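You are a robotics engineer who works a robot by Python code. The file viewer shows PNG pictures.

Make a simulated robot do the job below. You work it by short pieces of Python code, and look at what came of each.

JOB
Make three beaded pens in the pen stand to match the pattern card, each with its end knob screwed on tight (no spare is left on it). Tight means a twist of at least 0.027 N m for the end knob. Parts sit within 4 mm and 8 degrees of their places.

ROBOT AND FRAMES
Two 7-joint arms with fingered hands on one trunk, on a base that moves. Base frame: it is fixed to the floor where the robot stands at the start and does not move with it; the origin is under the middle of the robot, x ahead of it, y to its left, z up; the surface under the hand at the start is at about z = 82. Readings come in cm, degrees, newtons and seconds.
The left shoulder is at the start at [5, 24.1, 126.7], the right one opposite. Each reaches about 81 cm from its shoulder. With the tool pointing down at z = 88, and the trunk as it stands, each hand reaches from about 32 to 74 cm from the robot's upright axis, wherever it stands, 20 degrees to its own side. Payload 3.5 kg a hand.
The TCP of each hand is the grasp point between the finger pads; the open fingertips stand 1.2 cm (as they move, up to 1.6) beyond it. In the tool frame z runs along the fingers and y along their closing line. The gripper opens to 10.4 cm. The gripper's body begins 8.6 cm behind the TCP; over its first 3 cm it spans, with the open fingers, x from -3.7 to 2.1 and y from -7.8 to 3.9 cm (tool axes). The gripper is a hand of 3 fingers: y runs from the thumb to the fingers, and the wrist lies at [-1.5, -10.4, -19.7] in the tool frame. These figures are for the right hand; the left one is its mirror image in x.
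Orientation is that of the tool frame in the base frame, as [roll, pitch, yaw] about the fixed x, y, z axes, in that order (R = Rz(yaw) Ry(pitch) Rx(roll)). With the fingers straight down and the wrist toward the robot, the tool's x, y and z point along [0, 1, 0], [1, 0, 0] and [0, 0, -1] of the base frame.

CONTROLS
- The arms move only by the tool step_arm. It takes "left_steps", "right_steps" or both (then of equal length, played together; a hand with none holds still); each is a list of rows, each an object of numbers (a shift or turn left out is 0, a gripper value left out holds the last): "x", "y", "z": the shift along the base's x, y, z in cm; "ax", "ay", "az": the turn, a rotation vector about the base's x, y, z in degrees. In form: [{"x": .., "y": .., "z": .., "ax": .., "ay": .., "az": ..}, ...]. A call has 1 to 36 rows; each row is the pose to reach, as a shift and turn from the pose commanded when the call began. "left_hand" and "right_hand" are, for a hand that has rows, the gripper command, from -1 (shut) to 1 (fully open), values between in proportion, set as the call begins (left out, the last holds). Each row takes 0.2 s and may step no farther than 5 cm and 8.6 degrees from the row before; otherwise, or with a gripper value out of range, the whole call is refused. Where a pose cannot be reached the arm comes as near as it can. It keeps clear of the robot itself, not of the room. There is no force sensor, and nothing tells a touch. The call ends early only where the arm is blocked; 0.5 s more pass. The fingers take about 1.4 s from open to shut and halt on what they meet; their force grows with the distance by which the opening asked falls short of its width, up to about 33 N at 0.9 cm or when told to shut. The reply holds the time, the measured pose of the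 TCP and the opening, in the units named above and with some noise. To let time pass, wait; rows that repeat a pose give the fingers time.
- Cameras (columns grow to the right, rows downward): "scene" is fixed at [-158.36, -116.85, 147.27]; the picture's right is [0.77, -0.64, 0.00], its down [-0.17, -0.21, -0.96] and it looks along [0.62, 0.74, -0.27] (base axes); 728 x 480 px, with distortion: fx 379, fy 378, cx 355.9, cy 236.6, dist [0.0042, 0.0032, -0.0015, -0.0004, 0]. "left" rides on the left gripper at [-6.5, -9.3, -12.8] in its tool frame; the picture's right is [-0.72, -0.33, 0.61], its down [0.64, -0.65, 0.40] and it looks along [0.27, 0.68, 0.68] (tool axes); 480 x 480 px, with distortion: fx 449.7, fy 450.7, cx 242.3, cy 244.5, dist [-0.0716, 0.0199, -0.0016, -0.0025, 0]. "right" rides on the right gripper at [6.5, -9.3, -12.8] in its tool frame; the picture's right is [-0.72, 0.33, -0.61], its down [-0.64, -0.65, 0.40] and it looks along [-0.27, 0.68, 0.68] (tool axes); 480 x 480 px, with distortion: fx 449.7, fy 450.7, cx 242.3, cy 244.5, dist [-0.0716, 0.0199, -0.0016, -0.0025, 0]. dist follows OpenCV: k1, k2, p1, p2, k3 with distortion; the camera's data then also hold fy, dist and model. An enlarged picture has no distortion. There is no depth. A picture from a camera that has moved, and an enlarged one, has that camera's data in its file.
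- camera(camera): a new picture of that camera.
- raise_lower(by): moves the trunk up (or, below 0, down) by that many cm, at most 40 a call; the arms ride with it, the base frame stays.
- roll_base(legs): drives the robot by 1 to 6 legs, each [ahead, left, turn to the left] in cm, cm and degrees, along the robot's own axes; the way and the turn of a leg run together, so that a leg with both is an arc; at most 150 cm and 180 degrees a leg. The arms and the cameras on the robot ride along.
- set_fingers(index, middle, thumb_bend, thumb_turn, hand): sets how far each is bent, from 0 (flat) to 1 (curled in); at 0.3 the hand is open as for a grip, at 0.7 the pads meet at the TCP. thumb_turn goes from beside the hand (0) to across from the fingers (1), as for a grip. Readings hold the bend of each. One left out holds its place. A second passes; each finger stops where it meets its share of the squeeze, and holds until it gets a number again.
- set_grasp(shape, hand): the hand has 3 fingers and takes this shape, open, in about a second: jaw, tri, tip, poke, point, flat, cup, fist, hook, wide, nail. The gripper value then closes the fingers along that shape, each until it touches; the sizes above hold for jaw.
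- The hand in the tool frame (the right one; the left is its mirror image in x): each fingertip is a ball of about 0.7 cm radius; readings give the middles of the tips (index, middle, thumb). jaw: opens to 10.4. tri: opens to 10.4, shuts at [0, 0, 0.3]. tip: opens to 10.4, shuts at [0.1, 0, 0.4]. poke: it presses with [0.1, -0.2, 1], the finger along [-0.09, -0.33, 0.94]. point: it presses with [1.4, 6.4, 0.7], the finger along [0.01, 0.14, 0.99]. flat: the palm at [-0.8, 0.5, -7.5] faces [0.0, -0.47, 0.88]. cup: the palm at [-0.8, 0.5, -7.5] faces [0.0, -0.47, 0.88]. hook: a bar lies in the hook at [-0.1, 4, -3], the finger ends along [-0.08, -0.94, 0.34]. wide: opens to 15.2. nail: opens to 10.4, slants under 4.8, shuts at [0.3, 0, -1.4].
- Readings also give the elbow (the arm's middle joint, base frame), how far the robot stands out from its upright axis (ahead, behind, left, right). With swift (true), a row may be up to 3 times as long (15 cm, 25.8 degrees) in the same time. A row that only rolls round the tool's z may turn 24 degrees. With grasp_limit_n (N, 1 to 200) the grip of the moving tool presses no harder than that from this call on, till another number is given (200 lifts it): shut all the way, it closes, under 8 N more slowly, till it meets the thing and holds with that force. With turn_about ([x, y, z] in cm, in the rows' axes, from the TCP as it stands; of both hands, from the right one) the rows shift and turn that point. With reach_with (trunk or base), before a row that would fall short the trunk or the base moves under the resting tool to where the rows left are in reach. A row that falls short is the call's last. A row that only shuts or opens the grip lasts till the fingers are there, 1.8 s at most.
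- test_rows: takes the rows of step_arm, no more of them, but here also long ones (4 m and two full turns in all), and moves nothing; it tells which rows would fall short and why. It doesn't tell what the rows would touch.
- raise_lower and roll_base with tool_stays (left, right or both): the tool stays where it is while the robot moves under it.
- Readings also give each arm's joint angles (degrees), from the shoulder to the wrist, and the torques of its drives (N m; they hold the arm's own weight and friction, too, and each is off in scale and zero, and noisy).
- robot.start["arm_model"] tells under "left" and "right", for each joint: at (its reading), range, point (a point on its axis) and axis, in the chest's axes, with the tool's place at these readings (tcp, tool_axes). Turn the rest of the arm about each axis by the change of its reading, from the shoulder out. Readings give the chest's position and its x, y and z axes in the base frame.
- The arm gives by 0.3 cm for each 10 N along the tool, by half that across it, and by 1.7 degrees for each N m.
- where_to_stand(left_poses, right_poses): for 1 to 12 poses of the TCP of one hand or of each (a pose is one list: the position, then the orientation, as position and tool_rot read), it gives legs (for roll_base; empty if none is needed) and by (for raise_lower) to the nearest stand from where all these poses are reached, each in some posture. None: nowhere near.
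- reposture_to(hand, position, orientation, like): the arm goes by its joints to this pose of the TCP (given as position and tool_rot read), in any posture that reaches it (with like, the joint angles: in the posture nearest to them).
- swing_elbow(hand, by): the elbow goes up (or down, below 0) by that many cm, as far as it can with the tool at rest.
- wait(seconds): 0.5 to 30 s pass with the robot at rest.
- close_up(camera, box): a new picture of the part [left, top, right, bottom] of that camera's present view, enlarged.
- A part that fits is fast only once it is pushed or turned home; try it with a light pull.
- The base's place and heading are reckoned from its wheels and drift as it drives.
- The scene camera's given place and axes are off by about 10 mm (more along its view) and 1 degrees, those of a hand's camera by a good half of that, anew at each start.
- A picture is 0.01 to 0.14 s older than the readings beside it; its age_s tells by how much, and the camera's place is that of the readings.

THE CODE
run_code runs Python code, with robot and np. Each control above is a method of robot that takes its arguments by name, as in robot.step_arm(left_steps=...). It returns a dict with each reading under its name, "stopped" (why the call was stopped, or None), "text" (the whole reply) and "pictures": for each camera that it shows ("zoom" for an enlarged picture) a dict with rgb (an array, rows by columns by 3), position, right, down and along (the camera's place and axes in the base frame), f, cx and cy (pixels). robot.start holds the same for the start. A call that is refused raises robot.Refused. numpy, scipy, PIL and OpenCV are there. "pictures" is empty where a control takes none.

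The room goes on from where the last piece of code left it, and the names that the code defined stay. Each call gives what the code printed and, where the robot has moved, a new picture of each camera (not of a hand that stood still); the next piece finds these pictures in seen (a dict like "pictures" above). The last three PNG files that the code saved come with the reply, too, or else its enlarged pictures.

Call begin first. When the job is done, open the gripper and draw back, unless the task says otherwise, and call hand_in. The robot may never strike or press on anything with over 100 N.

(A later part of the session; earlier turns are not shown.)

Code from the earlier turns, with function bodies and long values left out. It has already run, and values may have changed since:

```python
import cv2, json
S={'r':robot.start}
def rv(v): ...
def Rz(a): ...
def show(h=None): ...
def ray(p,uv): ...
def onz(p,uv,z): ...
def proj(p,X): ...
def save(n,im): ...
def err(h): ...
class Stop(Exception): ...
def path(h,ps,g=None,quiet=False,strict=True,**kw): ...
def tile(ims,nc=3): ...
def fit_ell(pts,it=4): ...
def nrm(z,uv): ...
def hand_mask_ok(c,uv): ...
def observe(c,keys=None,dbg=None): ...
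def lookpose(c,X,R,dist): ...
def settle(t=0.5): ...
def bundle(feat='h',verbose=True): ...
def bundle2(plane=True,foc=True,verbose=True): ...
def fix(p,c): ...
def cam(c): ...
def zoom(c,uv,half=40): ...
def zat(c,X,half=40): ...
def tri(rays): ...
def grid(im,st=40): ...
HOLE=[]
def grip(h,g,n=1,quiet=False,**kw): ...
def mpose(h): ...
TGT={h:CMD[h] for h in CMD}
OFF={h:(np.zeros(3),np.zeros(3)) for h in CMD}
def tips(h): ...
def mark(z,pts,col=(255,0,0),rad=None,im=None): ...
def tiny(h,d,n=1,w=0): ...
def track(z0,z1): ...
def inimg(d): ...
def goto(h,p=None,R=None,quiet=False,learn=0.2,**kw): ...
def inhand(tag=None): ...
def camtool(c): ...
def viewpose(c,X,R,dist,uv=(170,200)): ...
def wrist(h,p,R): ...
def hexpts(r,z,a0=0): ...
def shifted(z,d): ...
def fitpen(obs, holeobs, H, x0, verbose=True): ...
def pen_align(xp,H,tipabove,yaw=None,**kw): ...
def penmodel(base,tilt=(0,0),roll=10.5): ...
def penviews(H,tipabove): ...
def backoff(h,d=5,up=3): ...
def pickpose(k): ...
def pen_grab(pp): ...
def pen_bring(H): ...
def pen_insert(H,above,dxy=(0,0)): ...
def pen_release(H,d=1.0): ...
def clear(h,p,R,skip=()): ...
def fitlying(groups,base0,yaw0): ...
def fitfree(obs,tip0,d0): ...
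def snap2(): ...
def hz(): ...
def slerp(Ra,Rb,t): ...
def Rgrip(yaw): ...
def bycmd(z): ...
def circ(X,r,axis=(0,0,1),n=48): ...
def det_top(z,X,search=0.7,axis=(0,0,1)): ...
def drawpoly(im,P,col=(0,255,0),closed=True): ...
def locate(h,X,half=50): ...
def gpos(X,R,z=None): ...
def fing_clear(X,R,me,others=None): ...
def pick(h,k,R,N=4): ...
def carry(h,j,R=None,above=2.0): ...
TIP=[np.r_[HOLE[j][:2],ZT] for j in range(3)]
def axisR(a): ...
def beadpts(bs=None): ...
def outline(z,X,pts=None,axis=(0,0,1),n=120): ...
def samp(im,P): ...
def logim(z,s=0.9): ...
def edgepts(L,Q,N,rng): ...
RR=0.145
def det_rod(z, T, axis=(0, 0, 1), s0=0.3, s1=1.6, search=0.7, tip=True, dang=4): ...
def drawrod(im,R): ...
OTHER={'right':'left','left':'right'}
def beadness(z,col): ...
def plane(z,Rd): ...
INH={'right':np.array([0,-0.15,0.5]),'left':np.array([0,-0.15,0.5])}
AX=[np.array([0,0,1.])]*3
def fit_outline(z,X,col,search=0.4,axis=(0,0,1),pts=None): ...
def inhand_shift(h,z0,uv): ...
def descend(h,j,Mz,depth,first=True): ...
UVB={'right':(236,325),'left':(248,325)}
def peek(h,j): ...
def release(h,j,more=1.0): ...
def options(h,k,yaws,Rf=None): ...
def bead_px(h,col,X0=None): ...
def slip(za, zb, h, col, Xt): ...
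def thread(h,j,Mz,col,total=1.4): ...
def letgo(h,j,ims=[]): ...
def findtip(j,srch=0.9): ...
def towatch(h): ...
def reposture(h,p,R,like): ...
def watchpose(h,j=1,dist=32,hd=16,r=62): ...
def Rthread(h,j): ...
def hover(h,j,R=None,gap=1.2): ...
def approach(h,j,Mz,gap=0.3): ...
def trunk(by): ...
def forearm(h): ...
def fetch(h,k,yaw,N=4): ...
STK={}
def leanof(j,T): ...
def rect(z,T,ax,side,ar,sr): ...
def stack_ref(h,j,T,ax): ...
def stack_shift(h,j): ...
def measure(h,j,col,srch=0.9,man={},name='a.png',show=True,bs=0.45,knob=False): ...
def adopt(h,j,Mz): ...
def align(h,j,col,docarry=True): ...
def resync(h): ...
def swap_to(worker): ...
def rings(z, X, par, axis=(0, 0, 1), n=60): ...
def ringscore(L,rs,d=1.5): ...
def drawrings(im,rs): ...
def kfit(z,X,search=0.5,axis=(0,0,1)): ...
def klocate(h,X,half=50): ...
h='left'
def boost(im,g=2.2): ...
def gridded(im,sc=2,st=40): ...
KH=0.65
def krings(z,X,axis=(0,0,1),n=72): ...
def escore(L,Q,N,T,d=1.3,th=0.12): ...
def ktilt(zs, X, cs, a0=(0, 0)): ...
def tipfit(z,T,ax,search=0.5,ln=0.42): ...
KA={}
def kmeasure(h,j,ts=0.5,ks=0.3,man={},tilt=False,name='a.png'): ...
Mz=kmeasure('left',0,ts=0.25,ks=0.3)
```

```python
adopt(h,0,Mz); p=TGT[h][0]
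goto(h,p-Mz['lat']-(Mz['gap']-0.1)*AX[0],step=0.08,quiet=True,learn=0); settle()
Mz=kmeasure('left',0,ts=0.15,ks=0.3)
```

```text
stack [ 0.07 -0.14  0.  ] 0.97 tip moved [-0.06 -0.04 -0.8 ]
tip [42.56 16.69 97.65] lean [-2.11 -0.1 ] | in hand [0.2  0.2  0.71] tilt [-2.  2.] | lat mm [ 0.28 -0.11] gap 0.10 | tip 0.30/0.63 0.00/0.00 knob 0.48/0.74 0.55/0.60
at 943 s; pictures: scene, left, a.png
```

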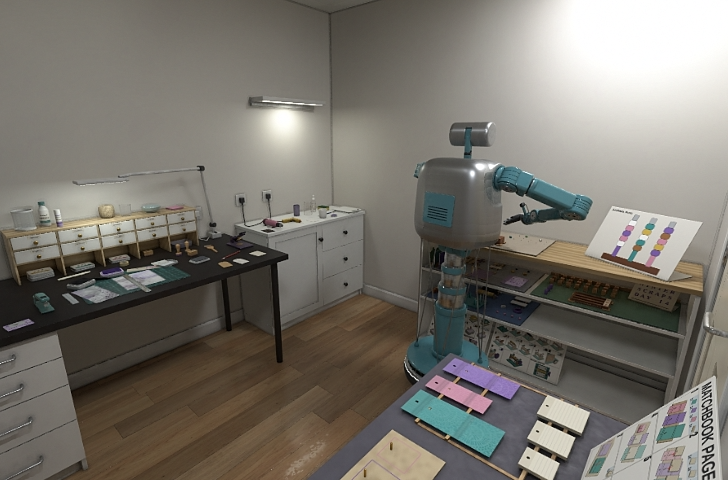

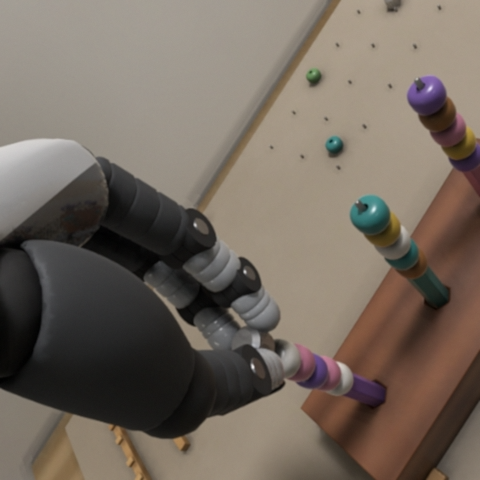

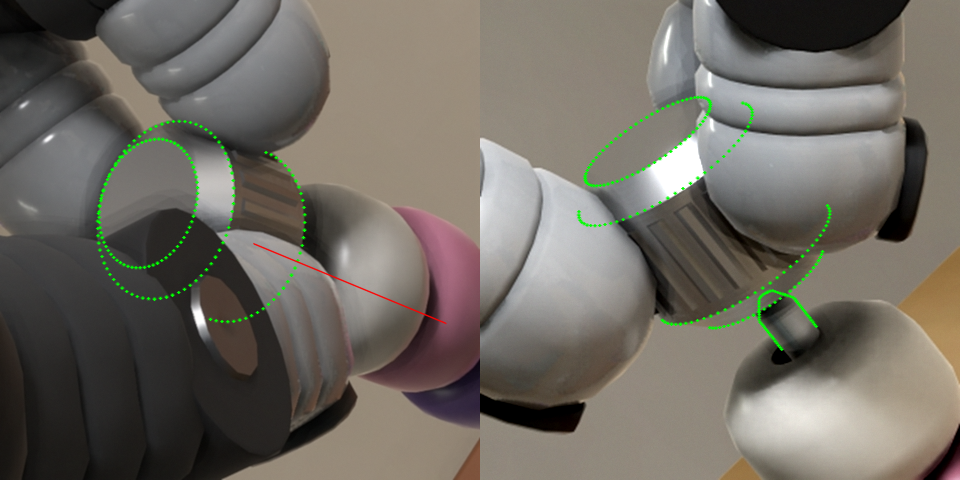

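```python
TOPC=['w','t','p']; BC={}; KC={}
def kgap(w,j,ks=0.25,a=None,show=False,bs=0.3):
    # distance between the knob's underside and the top bead, in one picture of camera w
    z=zat(w,(KC[j]+BC[j])/2,22); a=AX[j] if a is None else a
    cb,sb,Qb=fit_outline(z,BC[j],TOPC[j],bs,AX[j]); ck,sk,rk,_=kfit(z,KC[j],ks,a)
    n=z['along'].copy(); n-= (n@AX[j])*AX[j]; n/=np.linalg.norm(n)
    def hit(c): o,d=ray(z,c); return o+d*((BC[j]-o)@n)/(d@n)
    Bc,Kc=hit(cb),hit(ck); d=Kc-Bc; g=d@AX[j]; BC[j]=Bc; KC[j]=Kc
    return dict(g=g-KH-0.6,lat=np.linalg.norm(d-g*AX[j]),sb=sb,sk=sk,im=drawpoly(drawrings(boost(z['rgb'],1.4),rk),Qb),raw=z['rgb'],B=Bc,K=Kc)
def inhand(h):
    z=zoom(h,UVB[h],50); p,R=TGT[h]; q=bycmd(z); X=p+R@[0,0,0.5]; c,s,rs,_=kfit(q,X,0.6,R@KA[h])
    return c/(z['f']/17.),s,drawrings(z['rgb'],rs)
KC[0]=Mz['X'].copy(); BC[0]=np.r_[TIP[0][:2],97.75]-1.13*AX[0]
G=kgap('right',0,a=Mz['a']); c0,s,im=inhand(h); print(round(G['g'],3),round(G['lat'],3),G['B'],G['sb'],G['sk'],s); ims=[G['im']]
for i in range(3):
    goto(h,TGT[h][0]-0.1*AX[0],step=0.05,quiet=True,learn=0); settle()
    G=kgap('right',0,a=Mz['a']); c,s,im=inhand(h); print(round(G['g'],3),round(G['lat'],3),G['B'],'slip',c-c0,round(s,2)); ims.append(G['im'])
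    if np.linalg.norm(c-c0)>0.06: break
save('a.png',tile([cv2.resize(i,(360,360)) for i in ims],4))
```

```text
0.565 0.082 [42.56 16.72 96.6 ] 0.5411831736564636 0.4821855127811432 0.5368420481681824
0.464 0.065 [42.57 16.71 96.6 ] slip [0. 0.] 0.54
0.345 0.044 [42.58 16.71 96.61] slip [0. 0.] 0.51
0.346 0.031 [42.51 16.76 96.59] slip [-0.02 -0.01] 0.53
at 947 s; pictures: scene, a.png
```

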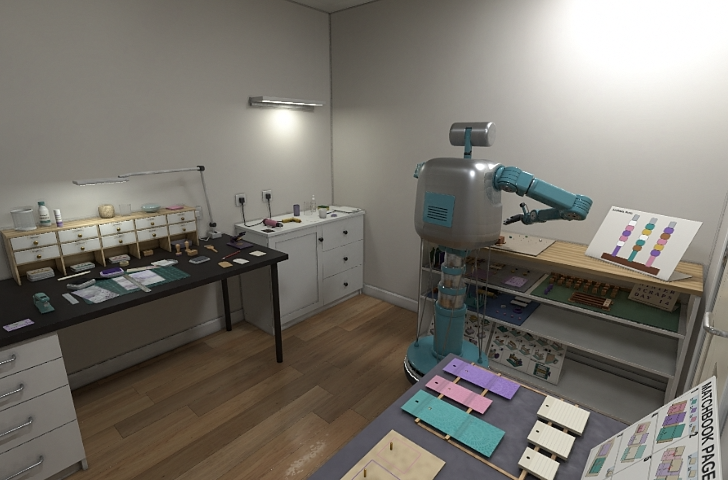

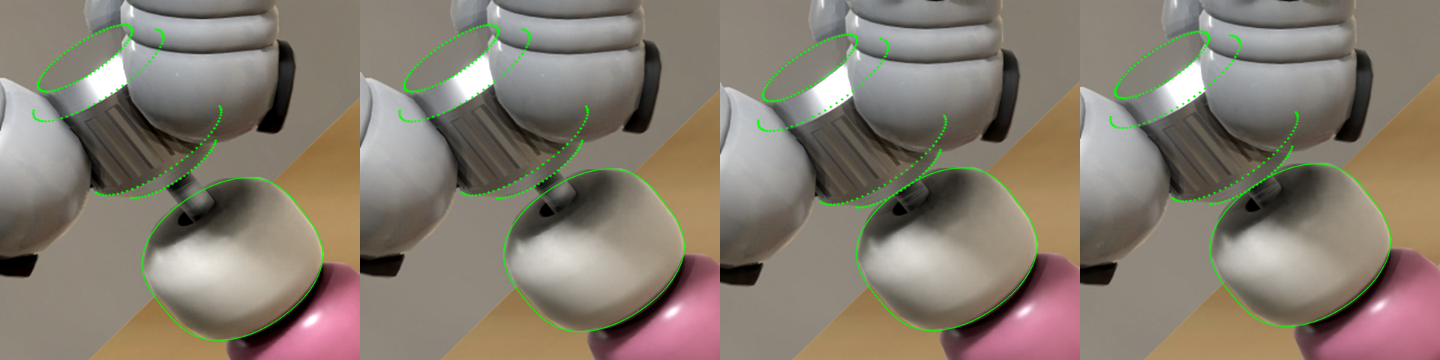

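```python
KIN={'left':np.array([0.16,0.1,0.6])}
def align_rot(a,b):
    w=np.cross(a,b); return rv(np.degrees(w))
def turn(h,deg,dz=0.0,shift=(0,0),st=6.0):
    p,R=TGT[h]; C=p+R@KIN[h]; o,ow=OFF[h]; n=int(np.ceil(abs(deg)/st)); ps=[]
    for i in range(1,n+1):
        f=i/n; Ri=Rz(deg*f)@R; pi=C+f*np.r_[shift,dz]-Ri@KIN[h]; ps.append((pi-o,rv(-ow)@Ri))
    try: path(h,ps,quiet=True)
    except Stop: resync(h); raise
    TGT[h]=(pi,Ri); settle()
def yawof(h): R=TGT[h][1]; return np.degrees(np.arctan2(R[1,1],R[0,1]))
p,R=TGT[h]; C=p+R@KIN[h]; R2=align_rot(R@KA[h],np.array([0,0,1.]))@R; sh=np.array([0.5,0,0])
goto(h,C+sh-R2@KIN[h],R2,step=0.1,quiet=True,learn=0); settle()
BC[0]+=sh*0.9; KC[0]+=sh; AX[0]=np.array([0,0,1.])
G=kgap('right',0); c,s,im=inhand(h); print(round(G['g'],3),round(G['lat'],3),G['B'],'slip',c-c0,round(s,2)); ims=[G['im']]
for i in range(2):
    turn(h,-30,-0.01)
    G=kgap('right',0,ks=0.2); c,s,im=inhand(h); print(round(yawof(h)),round(G['g'],3),round(G['lat'],3),G['B'],'slip',c-c0,round(s,2),err(h)[0]-OFF[h][0]); ims.append(G['im'])
save('a.png',tile([cv2.resize(i,(360,360)) for i in ims+[im]],4))
```

```text
0.34 0.029 [42.96 16.76 96.59] slip [-0.03 -0.01] 0.54
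-41 0.342 0.05 [42.98 16.74 96.6 ] slip [-0.01  0.  ] 0.49 [-0.02 -0.06  0.02]
-71 0.486 0.046 [43.01 16.72 96.62] slip [-0.04  0.01] 0.57 [ 0.08  0.02 -0.02]
at 953 s; pictures: scene, left, a.png
```

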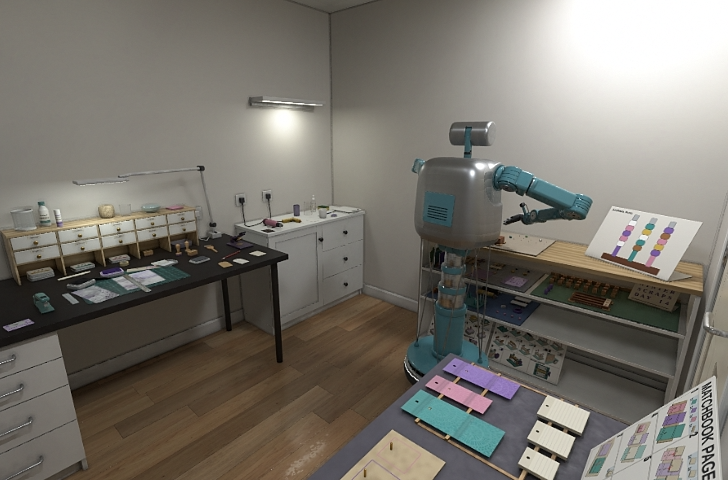

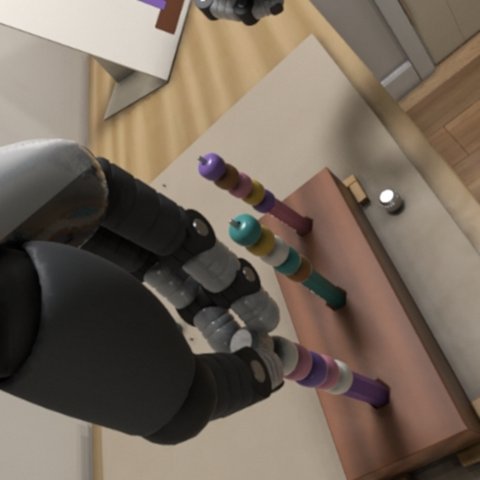

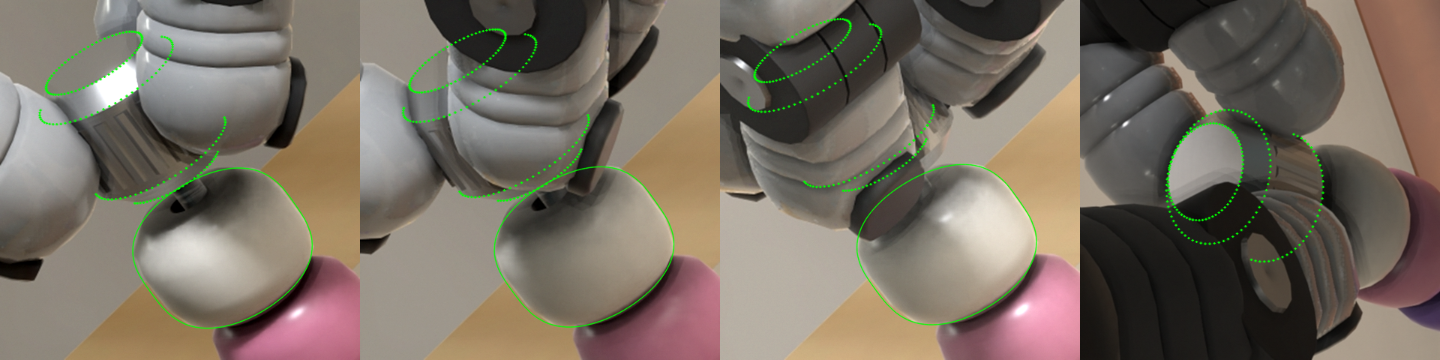

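```python
KC[0]=BC[0]+[0,0,1.25+0.33]; ims=[]
for d in (-47,-47):
    turn(h,d,-0.02)
    KC[0]=BC[0]+[0,0,1.25+0.3]
    G=kgap('right',0,ks=0.2); c,s,im=inhand(h); print(round(yawof(h)),round(G['g'],3),round(G['lat'],3),G['B'],round(G['sk'],2),'slip',c-c0,round(s,2),err(h)[0]-OFF[h][0]); ims+=[G['im'],im]
save('a.png',tile([cv2.resize(i,(360,360)) for i in ims],4)); show()
```

```text
-118 0.209 0.23 [42.94 16.77 96.56] 0.39 slip [-0.06  0.01] 0.54 [-0.03 -0.06  0.  ]
-165 0.318 0.042 [42.98 16.74 96.56] 0.44 slip [-0.04  0.06] 0.51 [ 0.08 -0.09  0.07]
left [43.1, 16.79, 98.82] [179.2, -1.6, -75.6] gap 0.59 q [90.0, 28.4, -99.0, 73.9, 122.2, -96.7, -121.9]
right [38.14, -5.08, 98.48] [-179.7, -61.9, 105.8] gap 0.56 q [57.7, 58.1, -89.0, 118.0, 63.5, -5.4, 66.1]
at 958 s; pictures: scene, left, a.png
```

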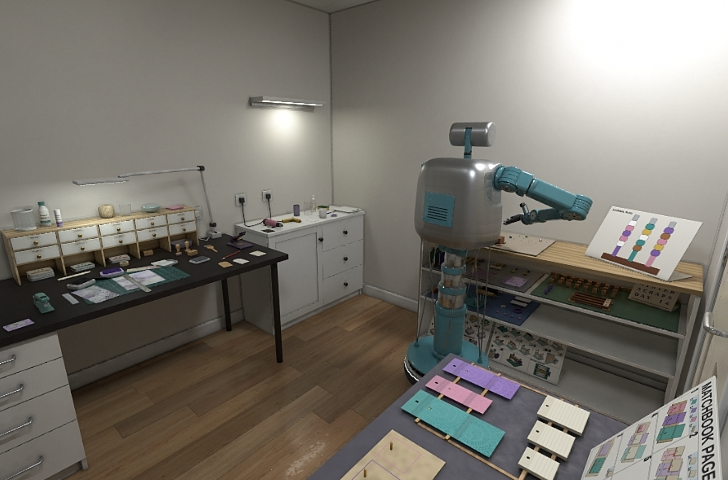

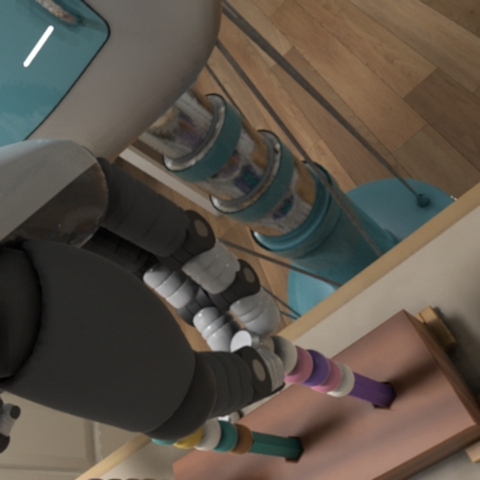

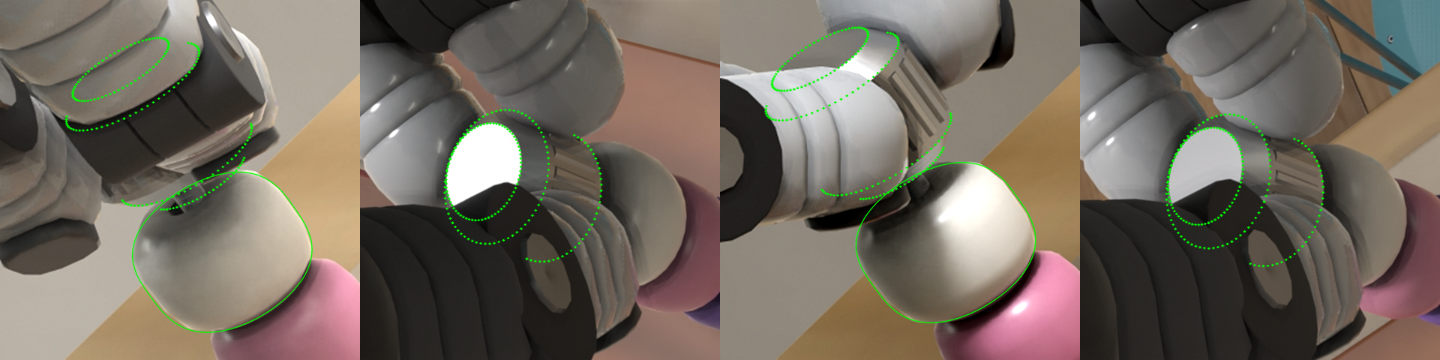

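```python
p=TGT[h][0].copy(); ims=[G['im']]; zr=zat('right',np.r_[HOLE[0][:2],90],40); uvr=proj(cam('right'),np.r_[HOLE[0][:2],90])[0]
goto(h,p+[0,0,0.28],step=0.07,quiet=True,learn=0); settle()
KC[0][2]+=0.15; BC[0][2]+=0.07
G=kgap('right',0,ks=0.2); print(round(G['g'],3),round(G['lat'],3),G['B'],G['K']); ims.append(G['im'])
goto(h,p,step=0.07,quiet=True,learn=0); settle()
KC[0][2]-=0.15; BC[0][2]-=0.07
G=kgap('right',0,ks=0.2); print(round(G['g'],3),round(G['lat'],3),G['B'],G['K']); ims.append(G['im'])
save('a.png',tile(ims))
```

```text
0.317 0.044 [42.99 16.74 96.69] [43.02 16.71 98.25]
0.321 0.044 [42.99 16.73 96.57] [43.02 16.71 98.14]
at 961 s; pictures: scene, a.png
```

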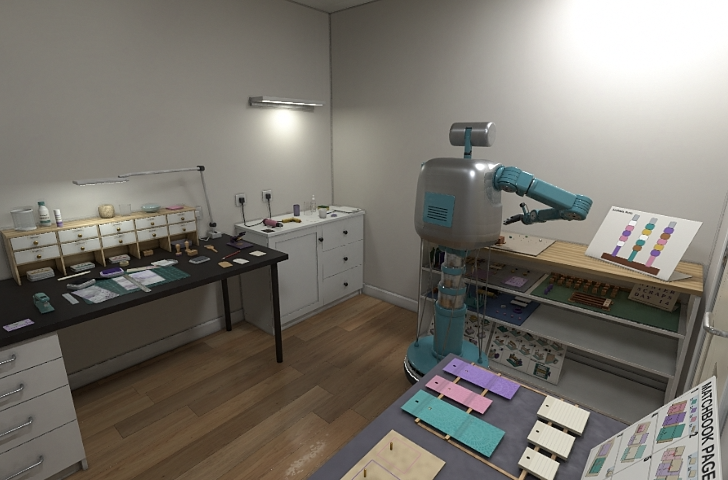

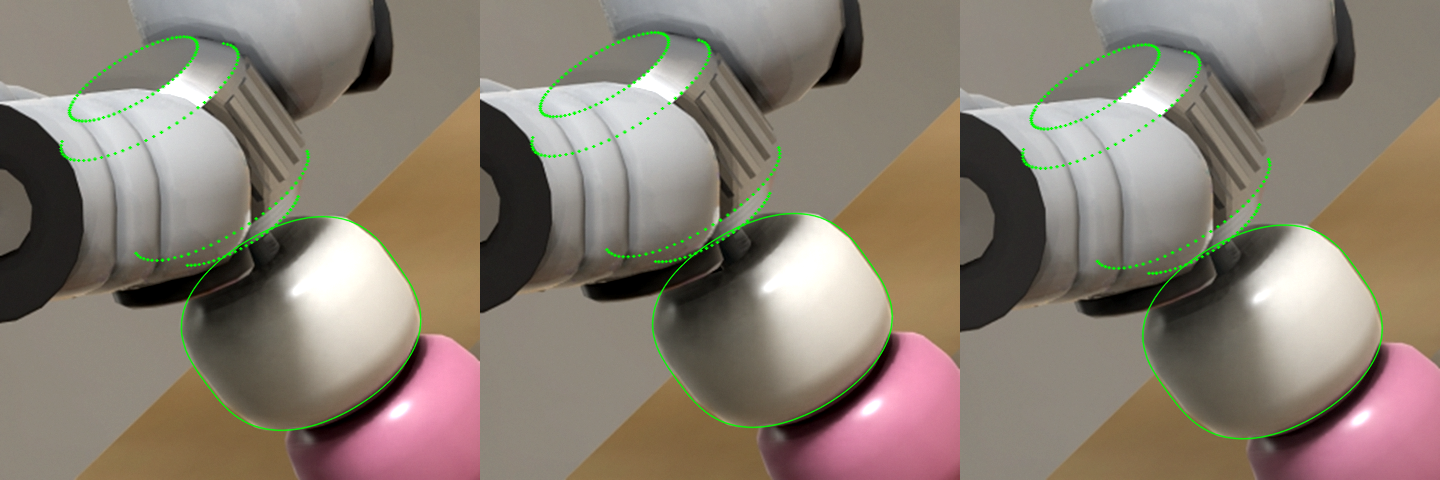

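```python
goto(h,TGT[h][0]+[0,0,0.08],step=0.07,quiet=True,learn=0)
grip(h,-0.4); settle()
z=zat('right',KC[0]-[0,0,0.6],35); zo=zoom(h,UVB[h],70)
p,R=TGT[h]; X=p+R@[0.1,0.1,0.55]; c,s,rs,s2=kfit(bycmd(zo),X,0.9); Xo=onz(bycmd(zo),c,X[2]); print(Xo,R.T@(Xo-p),s,s2,p)
save('a.png',tile([z['rgb'],drawrings(zo['rgb'],rs)],2))
```

```text
left -0.4 gap 3.12 [[-0.8, 2.27, 0.42], [0.94, 2.34, 0.43], [-0.05, -2.41, 0.33]] [0.59, 0.58, 0.58, 1.0]
[43.1  16.7  98.28] [ 0.18 -0.03  0.55] 0.8810826539993286 0.4839562177658081 [43.02 16.88 98.83]
at 963 s; pictures: scene, left, a.png
```

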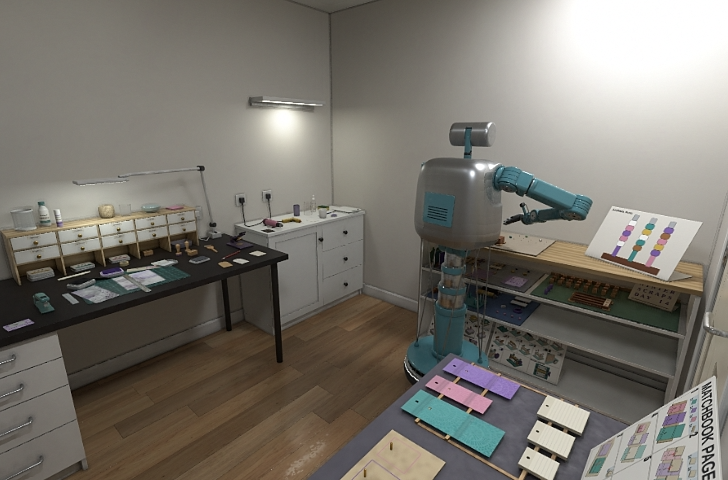

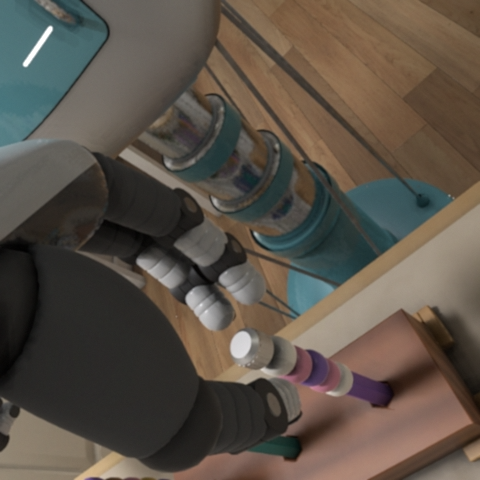

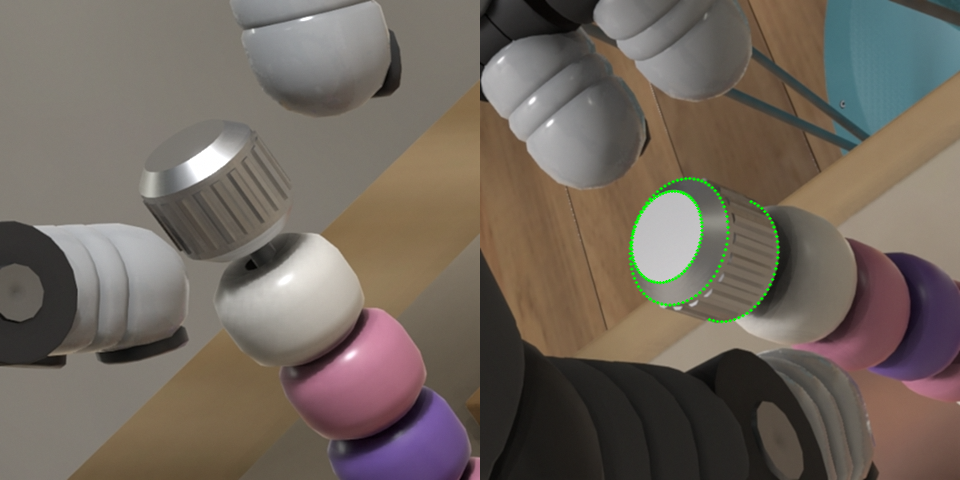

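```python
KIN={'left':np.array([0.02,0.0,0.5]),'right':np.array([-0.02,0.0,0.5])}
def ownknob(h,srch=0.7):
    zo=zoom(h,UVB[h],70); p,R=TGT[h]; X=p+R@KIN[h]; c,s,rs,s2=kfit(bycmd(zo),X,srch); Xo=onz(bycmd(zo),c,X[2])
    return Xo-X,s,drawrings(zo['rgb'],rs)
LOG={0:[],1:[],2:[]}; CEN={}
def stroke(h,j,y0,y1,N=5,dz=-0.03,release=True):
    w=OTHER[h]
    ymid=(-10 if h=='left' else YV[j])
    turn(h,y0-yawof(h),st=8.0)
    d,s,im0=ownknob(h); assert s>0.6 and np.linalg.norm(d)<0.9,(s,d)
    if np.linalg.norm(d)>0.12: goto(h,TGT[h][0]+d,step=0.1,quiet=True,learn=0); settle()
    grip(h,-1,n=2,grasp_limit_n=N,quiet=True); settle(); ft=np.array(S['r'][h+'_fingertips']); a=zoom(h,UVB[h],40)['rgb']
    assert 0.3<S['r'][h+'_finger_gap']<0.85,ft
    C=TGT[h][0]+TGT[h][1]@KIN[h]
    turn(h,y1-y0,dz,shift=(CEN[j]-C[:2]) if np.linalg.norm(CEN[j]-C[:2])>0.15 else (0,0),st=7.0); b=zoom(h,UVB[h],40)['rgb']; ft2=np.array(S['r'][h+'_fingertips'])
    grip(h,-0.4,quiet=True); settle()
    G=kgap(w,j,ks=0.5,bs=0.5); LOG[j].append(G['g'])
    print(f"off {d[:2]} tips {ft[:,1]}->{ft2[:,1]} gap {G['g']:.3f} lat {G['lat']:.2f} bead {G['B']} sk {G['sk']:.2f} z {TGT[h][0][2]:.2f}")
    return [im0,a,b,G['im']]
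CEN[0]=np.array([43.1,16.72])
ims=stroke('left',0,45,-165)
save('a.png',tile([cv2.resize(i,(360,360)) for i in ims],4))
```

```text
off [ 0.09 -0.37] tips [ 0.81  1.36 -1.1 ]->[ 0.81  1.32 -1.03] gap 0.267 lat 0.05 bead [43.05 16.68 96.55] sk 0.64 z 98.80
at 982 s; pictures: scene, a.png
```

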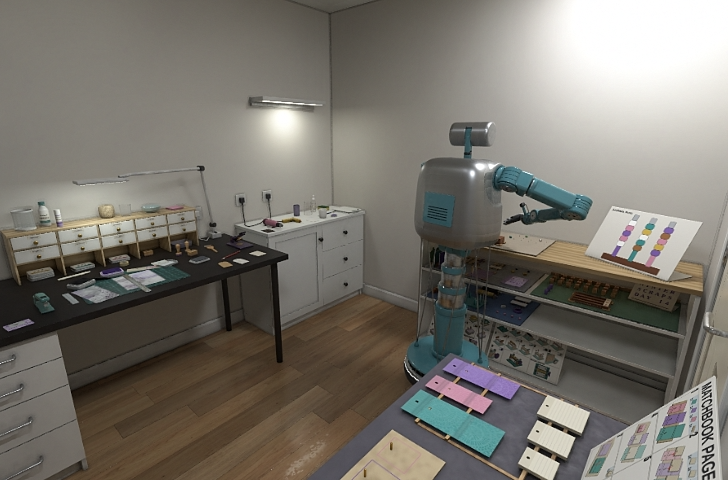

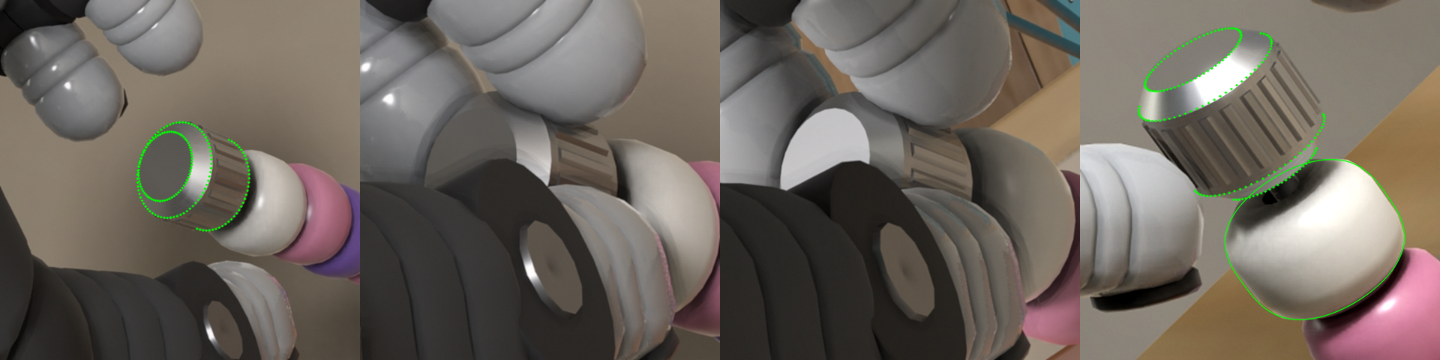

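```python
BIAS={'left':np.array([-0.05,-0.1,0]),'right':np.array([0.05,-0.1,0])}
def centre(h):
    for it in range(3):
        d,s,im0=ownknob(h); assert s>0.6 and np.linalg.norm(d)<0.9,(s,d)
        R=TGT[h][1]; d=d-R@BIAS[h]; print('  off',(R.T@d)[:2],end='')
        if np.linalg.norm(d)<0.15 or it==2: break
        goto(h,TGT[h][0]+0.7*d,step=0.1,quiet=True,learn=0); settle()
    return im0
def stroke(h,j,y0,y1,N=5,dz=-0.05):
    w=OTHER[h]
    turn(h,y0-yawof(h),st=8.0)
    im0=centre(h)
    grip(h,-1,n=2,grasp_limit_n=N,quiet=True); settle(); ft=np.array(S['r'][h+'_fingertips']); a=zoom(h,UVB[h],40)['rgb']
    assert 0.3<S['r'][h+'_finger_gap']<0.85,ft
    C=TGT[h][0]+TGT[h][1]@KIN[h]
    turn(h,y1-y0,dz,shift=(CEN[j]-C[:2]),st=7.0); b=zoom(h,UVB[h],40)['rgb']; ft2=np.array(S['r'][h+'_fingertips'])
    grip(h,-0.4,quiet=True); settle()
    G=kgap(w,j,ks=0.5,bs=0.5); LOG[j].append(round(G['g'],3))
    print(f"\n tips {ft[:,1]}->{ft2[:,1]} gap {G['g']:.3f} lat {G['lat']:.2f} bead {G['B']} sk {G['sk']:.2f} z {TGT[h][0][2]:.2f}")
    return [im0,a,b,G['im']]
goto(h,TGT[h][0]-[0,0,0.08],quiet=True,learn=0)
ims=[]
for i in range(2): ims+=stroke('left',0,45,-165)
save('a.png',tile([cv2.resize(i,(360,360)) for i in ims],4))
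```

```text
off [-0.19 -0.28]  off [-0.02 -0.05]
 tips [ 0.62  0.72 -1.38]->[ 0.63  0.72 -1.31] gap 0.233 lat 0.06 bead [43.05 16.69 96.69] sk 0.70 z 98.67
  off [0.09 0.19]  off [-0.06 -0.02]Traceback (most recent call last):
  File "code142", line 23, in <module>
    for i in range(2): ims+=stroke('left',0,45,-165)
                            ~~~~~~^^^^^^^^^^^^^^^^^^
  File "code142", line 14, in stroke
    assert 0.3<S['r'][h+'_finger_gap']<0.85,ft
           ^^^^^^^^^^^^^^^^^^^^^^^^^^^^^^^^
AssertionError: [[-0.9   0.85  0.52]
 [ 0.93  0.81  0.4 ]
 [-0.01 -1.35  0.31]]
at 1012 s; pictures: scene, left, 2361_zoom.png, 2364_zoom.png, 2367_zoom.png
```

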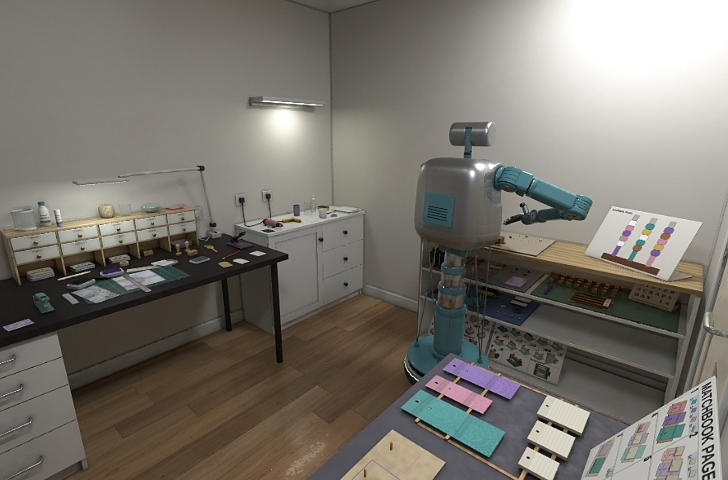

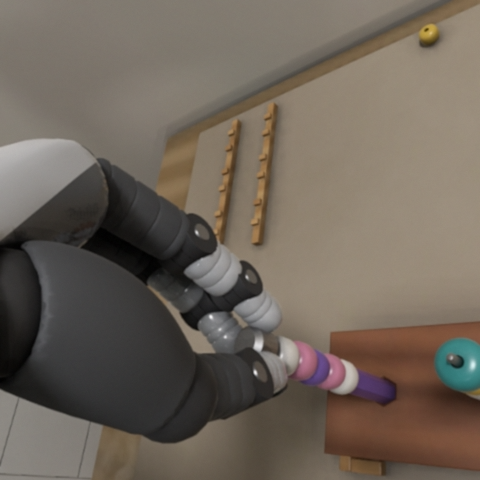

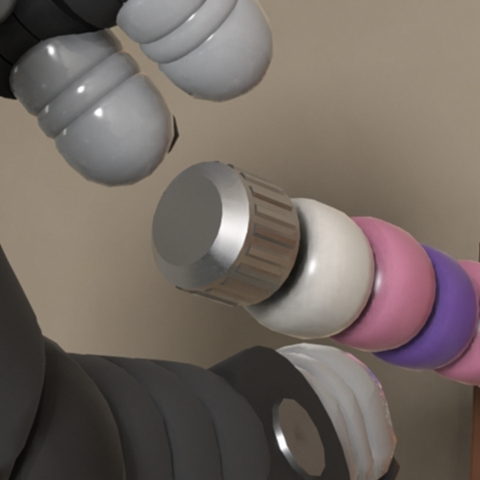

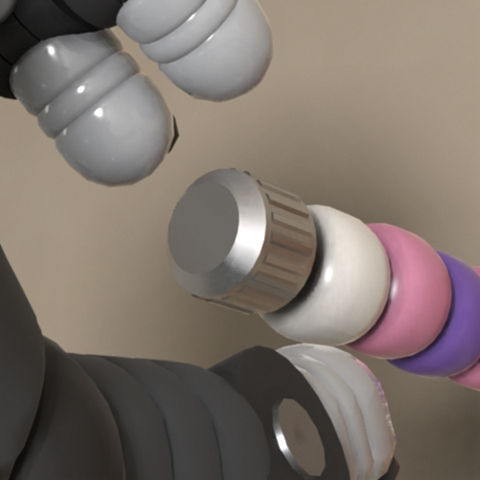

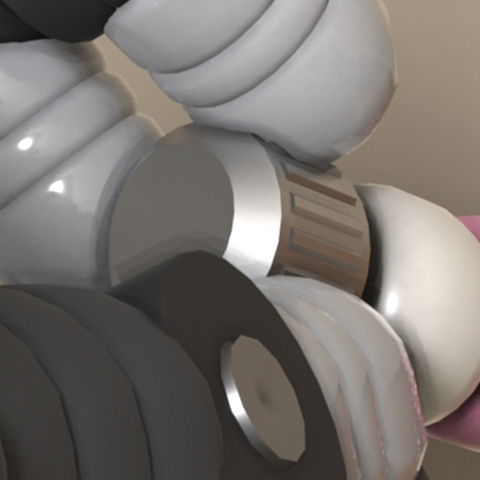

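```python
print(S['r'][h+'_finger_gap'])
def stroke(h,j,y0,y1,N=5,dz=-0.05,held=False):
    w=OTHER[h]; im0=None
    if not held:
        turn(h,y0-yawof(h),st=8.0)
        im0=centre(h)
        grip(h,-1,n=2,grasp_limit_n=N,quiet=True); settle()
    ft=np.array(S['r'][h+'_fingertips']); a=zoom(h,UVB[h],40)['rgb']
    assert 1.8<ft[:2,1].mean()-ft[2,1]<2.6,ft
    C=TGT[h][0]+TGT[h][1]@KIN[h]
    turn(h,y1-y0,dz,shift=(CEN[j]-C[:2]),st=7.0); b=zoom(h,UVB[h],40)['rgb']; ft2=np.array(S['r'][h+'_fingertips'])
    grip(h,-0.4,quiet=True); settle()
    G=kgap(w,j,ks=0.5,bs=0.5); LOG[j].append(round(G['g'],3))
    print(f"\n tips {ft[:,1]}->{ft2[:,1]} gap {G['g']:.3f} lat {G['lat']:.2f} bead {G['B']} sk {G['sk']:.2f} z {TGT[h][0][2]:.2f}")
    return [a if im0 is None else im0,a,b,G['im']]
ims=stroke('left',0,45,-165,held=True)
ims+=stroke('left',0,45,-165)
save('a.png',tile([cv2.resize(i,(360,360)) for i in ims],4)); print(LOG)
```

```text
0.28

 tips [ 0.85  0.81 -1.35]->[ 0.69  0.8  -1.35] gap 0.198 lat 0.07 bead [43.08 16.66 96.66] sk 0.70 z 98.62
  off [-0.06  0.05]
 tips [ 0.86  1.03 -1.06]->[ 0.79  1.03 -1.11] gap 0.157 lat 0.04 bead [43.01 16.72 96.6 ] sk 0.66 z 98.57
{0: [np.float64(0.2673177219505902), np.float64(0.233), np.float64(0.198), np.float64(0.157)], 1: [], 2: []}
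at 1038 s; pictures: scene, left, a.png
```

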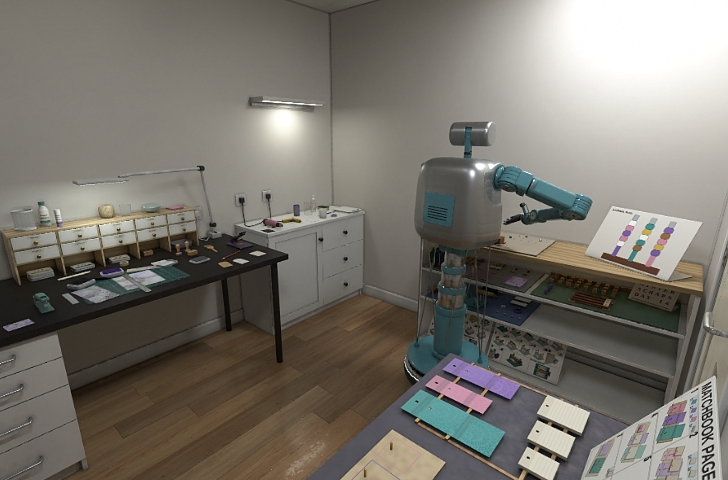

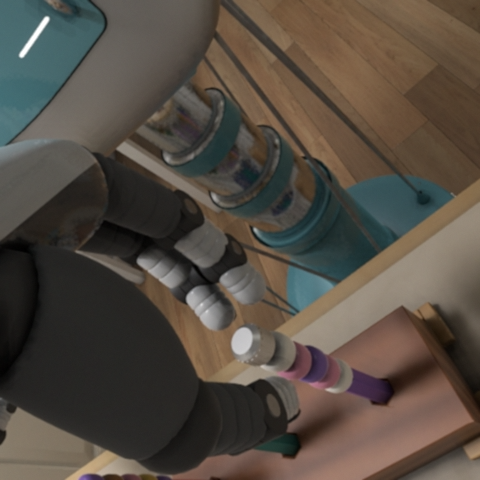

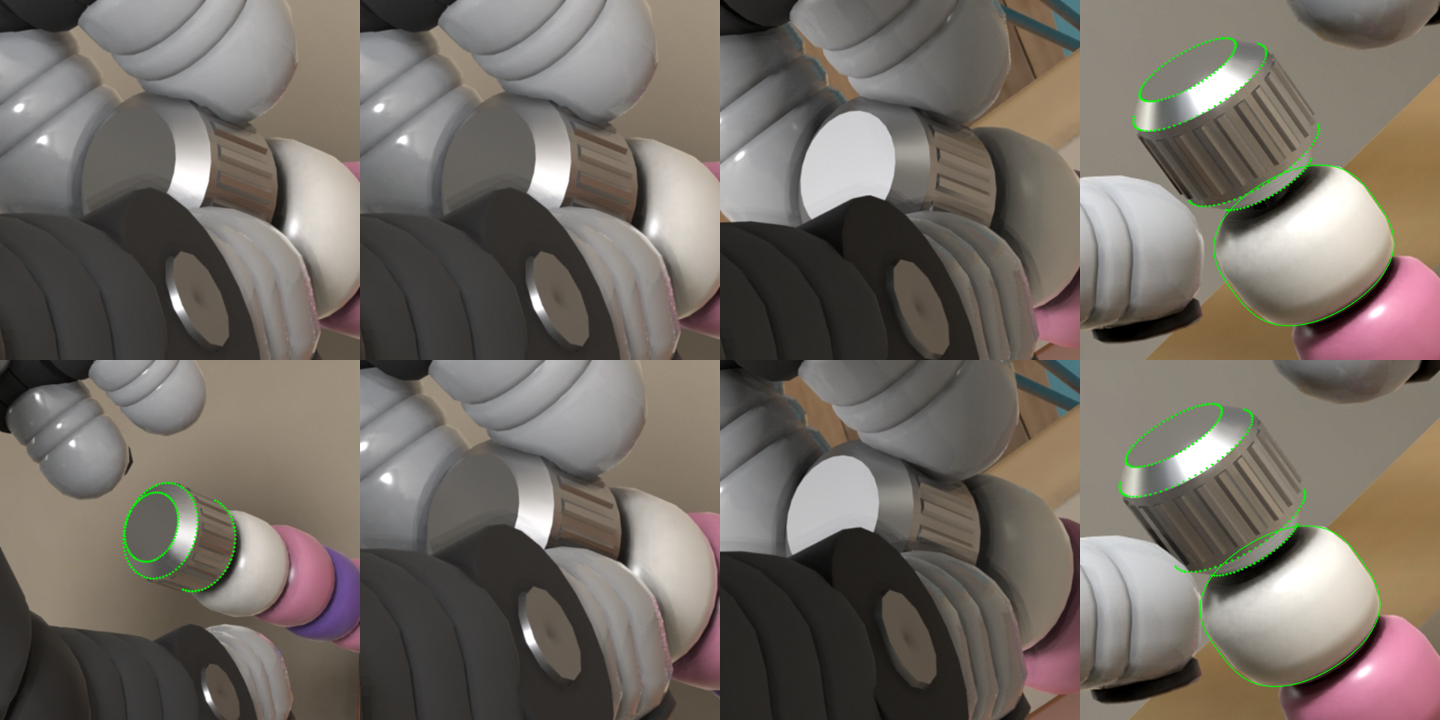

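```python
ims=[]
for i in range(2): ims+=stroke('left',0,45,-165,dz=-0.03)
save('a.png',tile([cv2.resize(i,(360,360)) for i in ims],4)); print(LOG)
```

```text
off [-0.04 -0.05]
 tips [ 0.63  0.91 -1.43]->[ 0.63  0.75 -1.4 ] gap 0.120 lat 0.06 bead [43.1  16.65 96.66] sk 0.72 z 98.54
  off [-0.08  0.08]
 tips [ 0.8   1.12 -1.19]->[ 0.67  1.12 -1.13] gap 0.083 lat 0.05 bead [43.06 16.68 96.61] sk 0.72 z 98.51
{0: [np.float64(0.2673177219505902), np.float64(0.233), np.float64(0.198), np.float64(0.157), np.float64(0.12), np.float64(0.083)], 1: [], 2: []}
at 1073 s; pictures: scene, left, a.png
```

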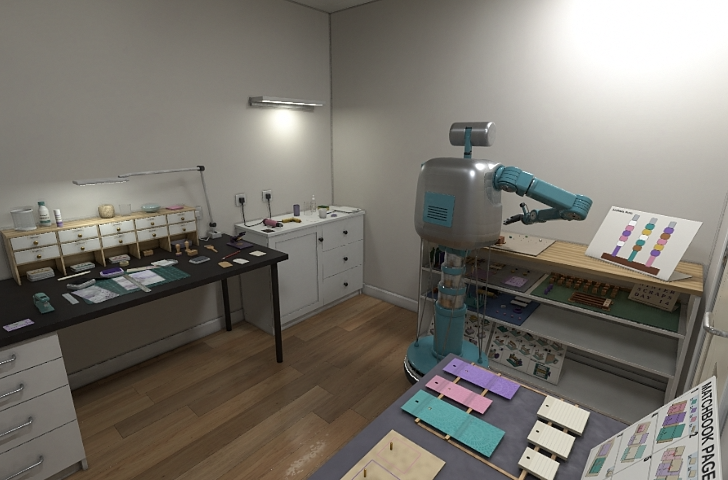

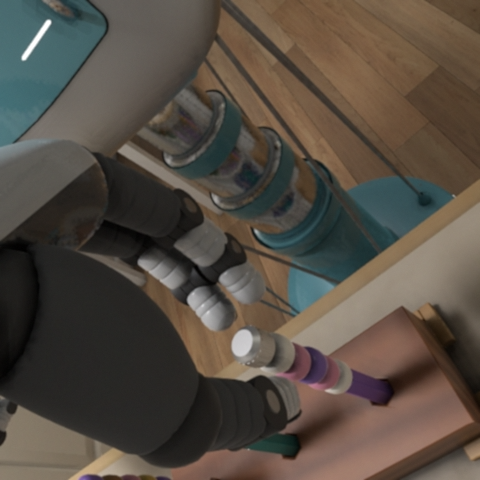

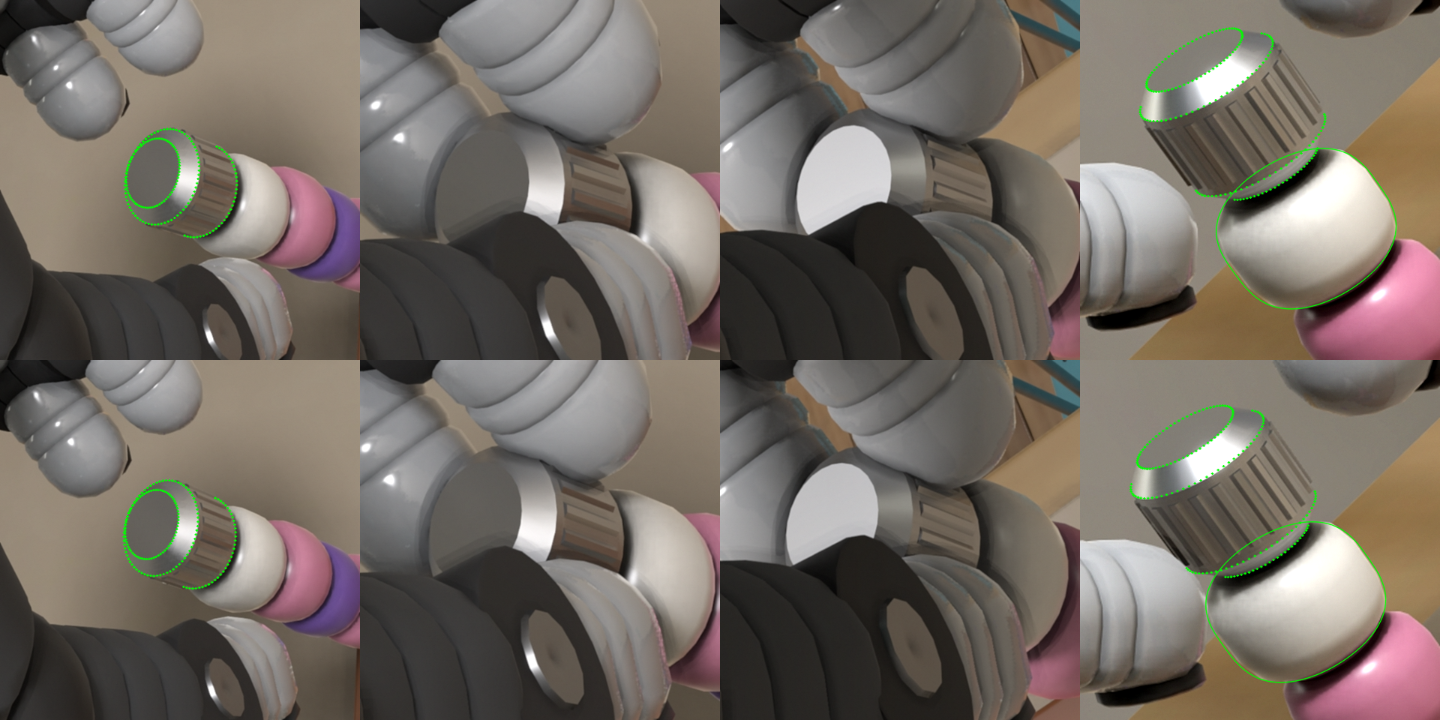

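```python
def unwrap(z,X,az,hs=np.linspace(-0.3,0.3,13),r=0.7):
    P=np.stack([X[0]+r*np.cos(np.radians(az))[None]+0*hs[:,None],X[1]+r*np.sin(np.radians(az))[None]+0*hs[:,None],X[2]+hs[:,None]+0*az[None]],-1)
    uv=proj(z,P.reshape(-1,3)).reshape(len(hs),len(az),2); return samp(z['rgb'].astype('f4'),uv)
def knurl(h):
    z=zoom(h,UVB[h],40); q=bycmd(z); p,R=TGT[h]; X=p+R@KIN[h]; c,s,rs,_=kfit(q,X,0.5); X=onz(q,c,X[2])
    v=q['position']-X; a0=np.degrees(np.arctan2(v[1],v[0])); az=a0+np.arange(-70,70,0.5)
    return unwrap(q,X,az),z['rgb'],R.T@(X-p)
def watchstroke(h,j,y0,y1,N=5,dz=-0.02,st=10,fresh=True):
    w=OTHER[h]
    if fresh:
        turn(h,y0-yawof(h),st=8.0); centre(h)
    grip(h,-1,n=2,grasp_limit_n=N,quiet=True); settle(); ft=np.array(S['r'][h+'_fingertips']); print('\ntips',ft[:,1])
    assert 1.7<ft[:2,1].mean()-ft[2,1]<2.6,ft
    n=int(round(abs(y1-yawof(h))/st)); C=TGT[h][0]+TGT[h][1]@KIN[h]; sh=(CEN[j]-C[:2])/n
    U=[]; TQ=[]; IM=[]; FT=[]
    for i in range(n+1):
        if i: turn(h,-st,dz/n,shift=sh,st=5)
        u,im,x=knurl(h); U.append(u); IM.append(im); TQ.append([v for k,v in S['r'].items() if k.startswith(h) and 'torque' in k][0]); FT.append(np.array(S['r'][h+'_fingertips']))
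        if np.linalg.norm(x[:2]-KIN[h][:2])>0.55: print('knob off',x); break
    V=np.vstack([np.clip((u-u.mean())/u.std()*55+128,0,255) for u in U]).astype('u1')
    return cv2.resize(V,(840,V.shape[0]*2),interpolation=cv2.INTER_CUBIC),IM,np.array(TQ),np.array(FT),U
V,IM,TQ,FT,U=watchstroke('left',0,45,-165)
grip(h,-0.4,quiet=True); settle(); G=kgap('right',0,ks=0.5,bs=0.5); print(G['g'])
save('a.png',V); save('b.png',tile([IM[0],IM[-1],G['im']])); print(TQ[:,4:].T)
```

```text
off [-0.07 -0.05]
tips [ 1.25  0.92 -1.  ]
0.07007881726677567
[[-0.6  -0.7  -0.7  -0.73 -0.79 -0.8  -0.72 -0.62 -0.5  -0.32 -0.18  0.02  0.2   0.31  0.44  0.5   0.56  0.53  0.51  0.44  0.25  0.34]
 [-0.31 -0.31 -0.19 -0.13 -0.05  0.11  0.23  0.4   0.53  0.71  0.73  0.74  0.49  0.27  0.15  0.09 -0.08 -0.16 -0.32 -0.38 -0.4  -0.53]
 [ 0.01  0.04  0.    0.04  0.04  0.03  0.04  0.04  0.04  0.05  0.05  0.09  0.09  0.05  0.06  0.06  0.06  0.05  0.03  0.04  0.01  0.05]]
at 1110 s; pictures: scene, a.png, b.png
```

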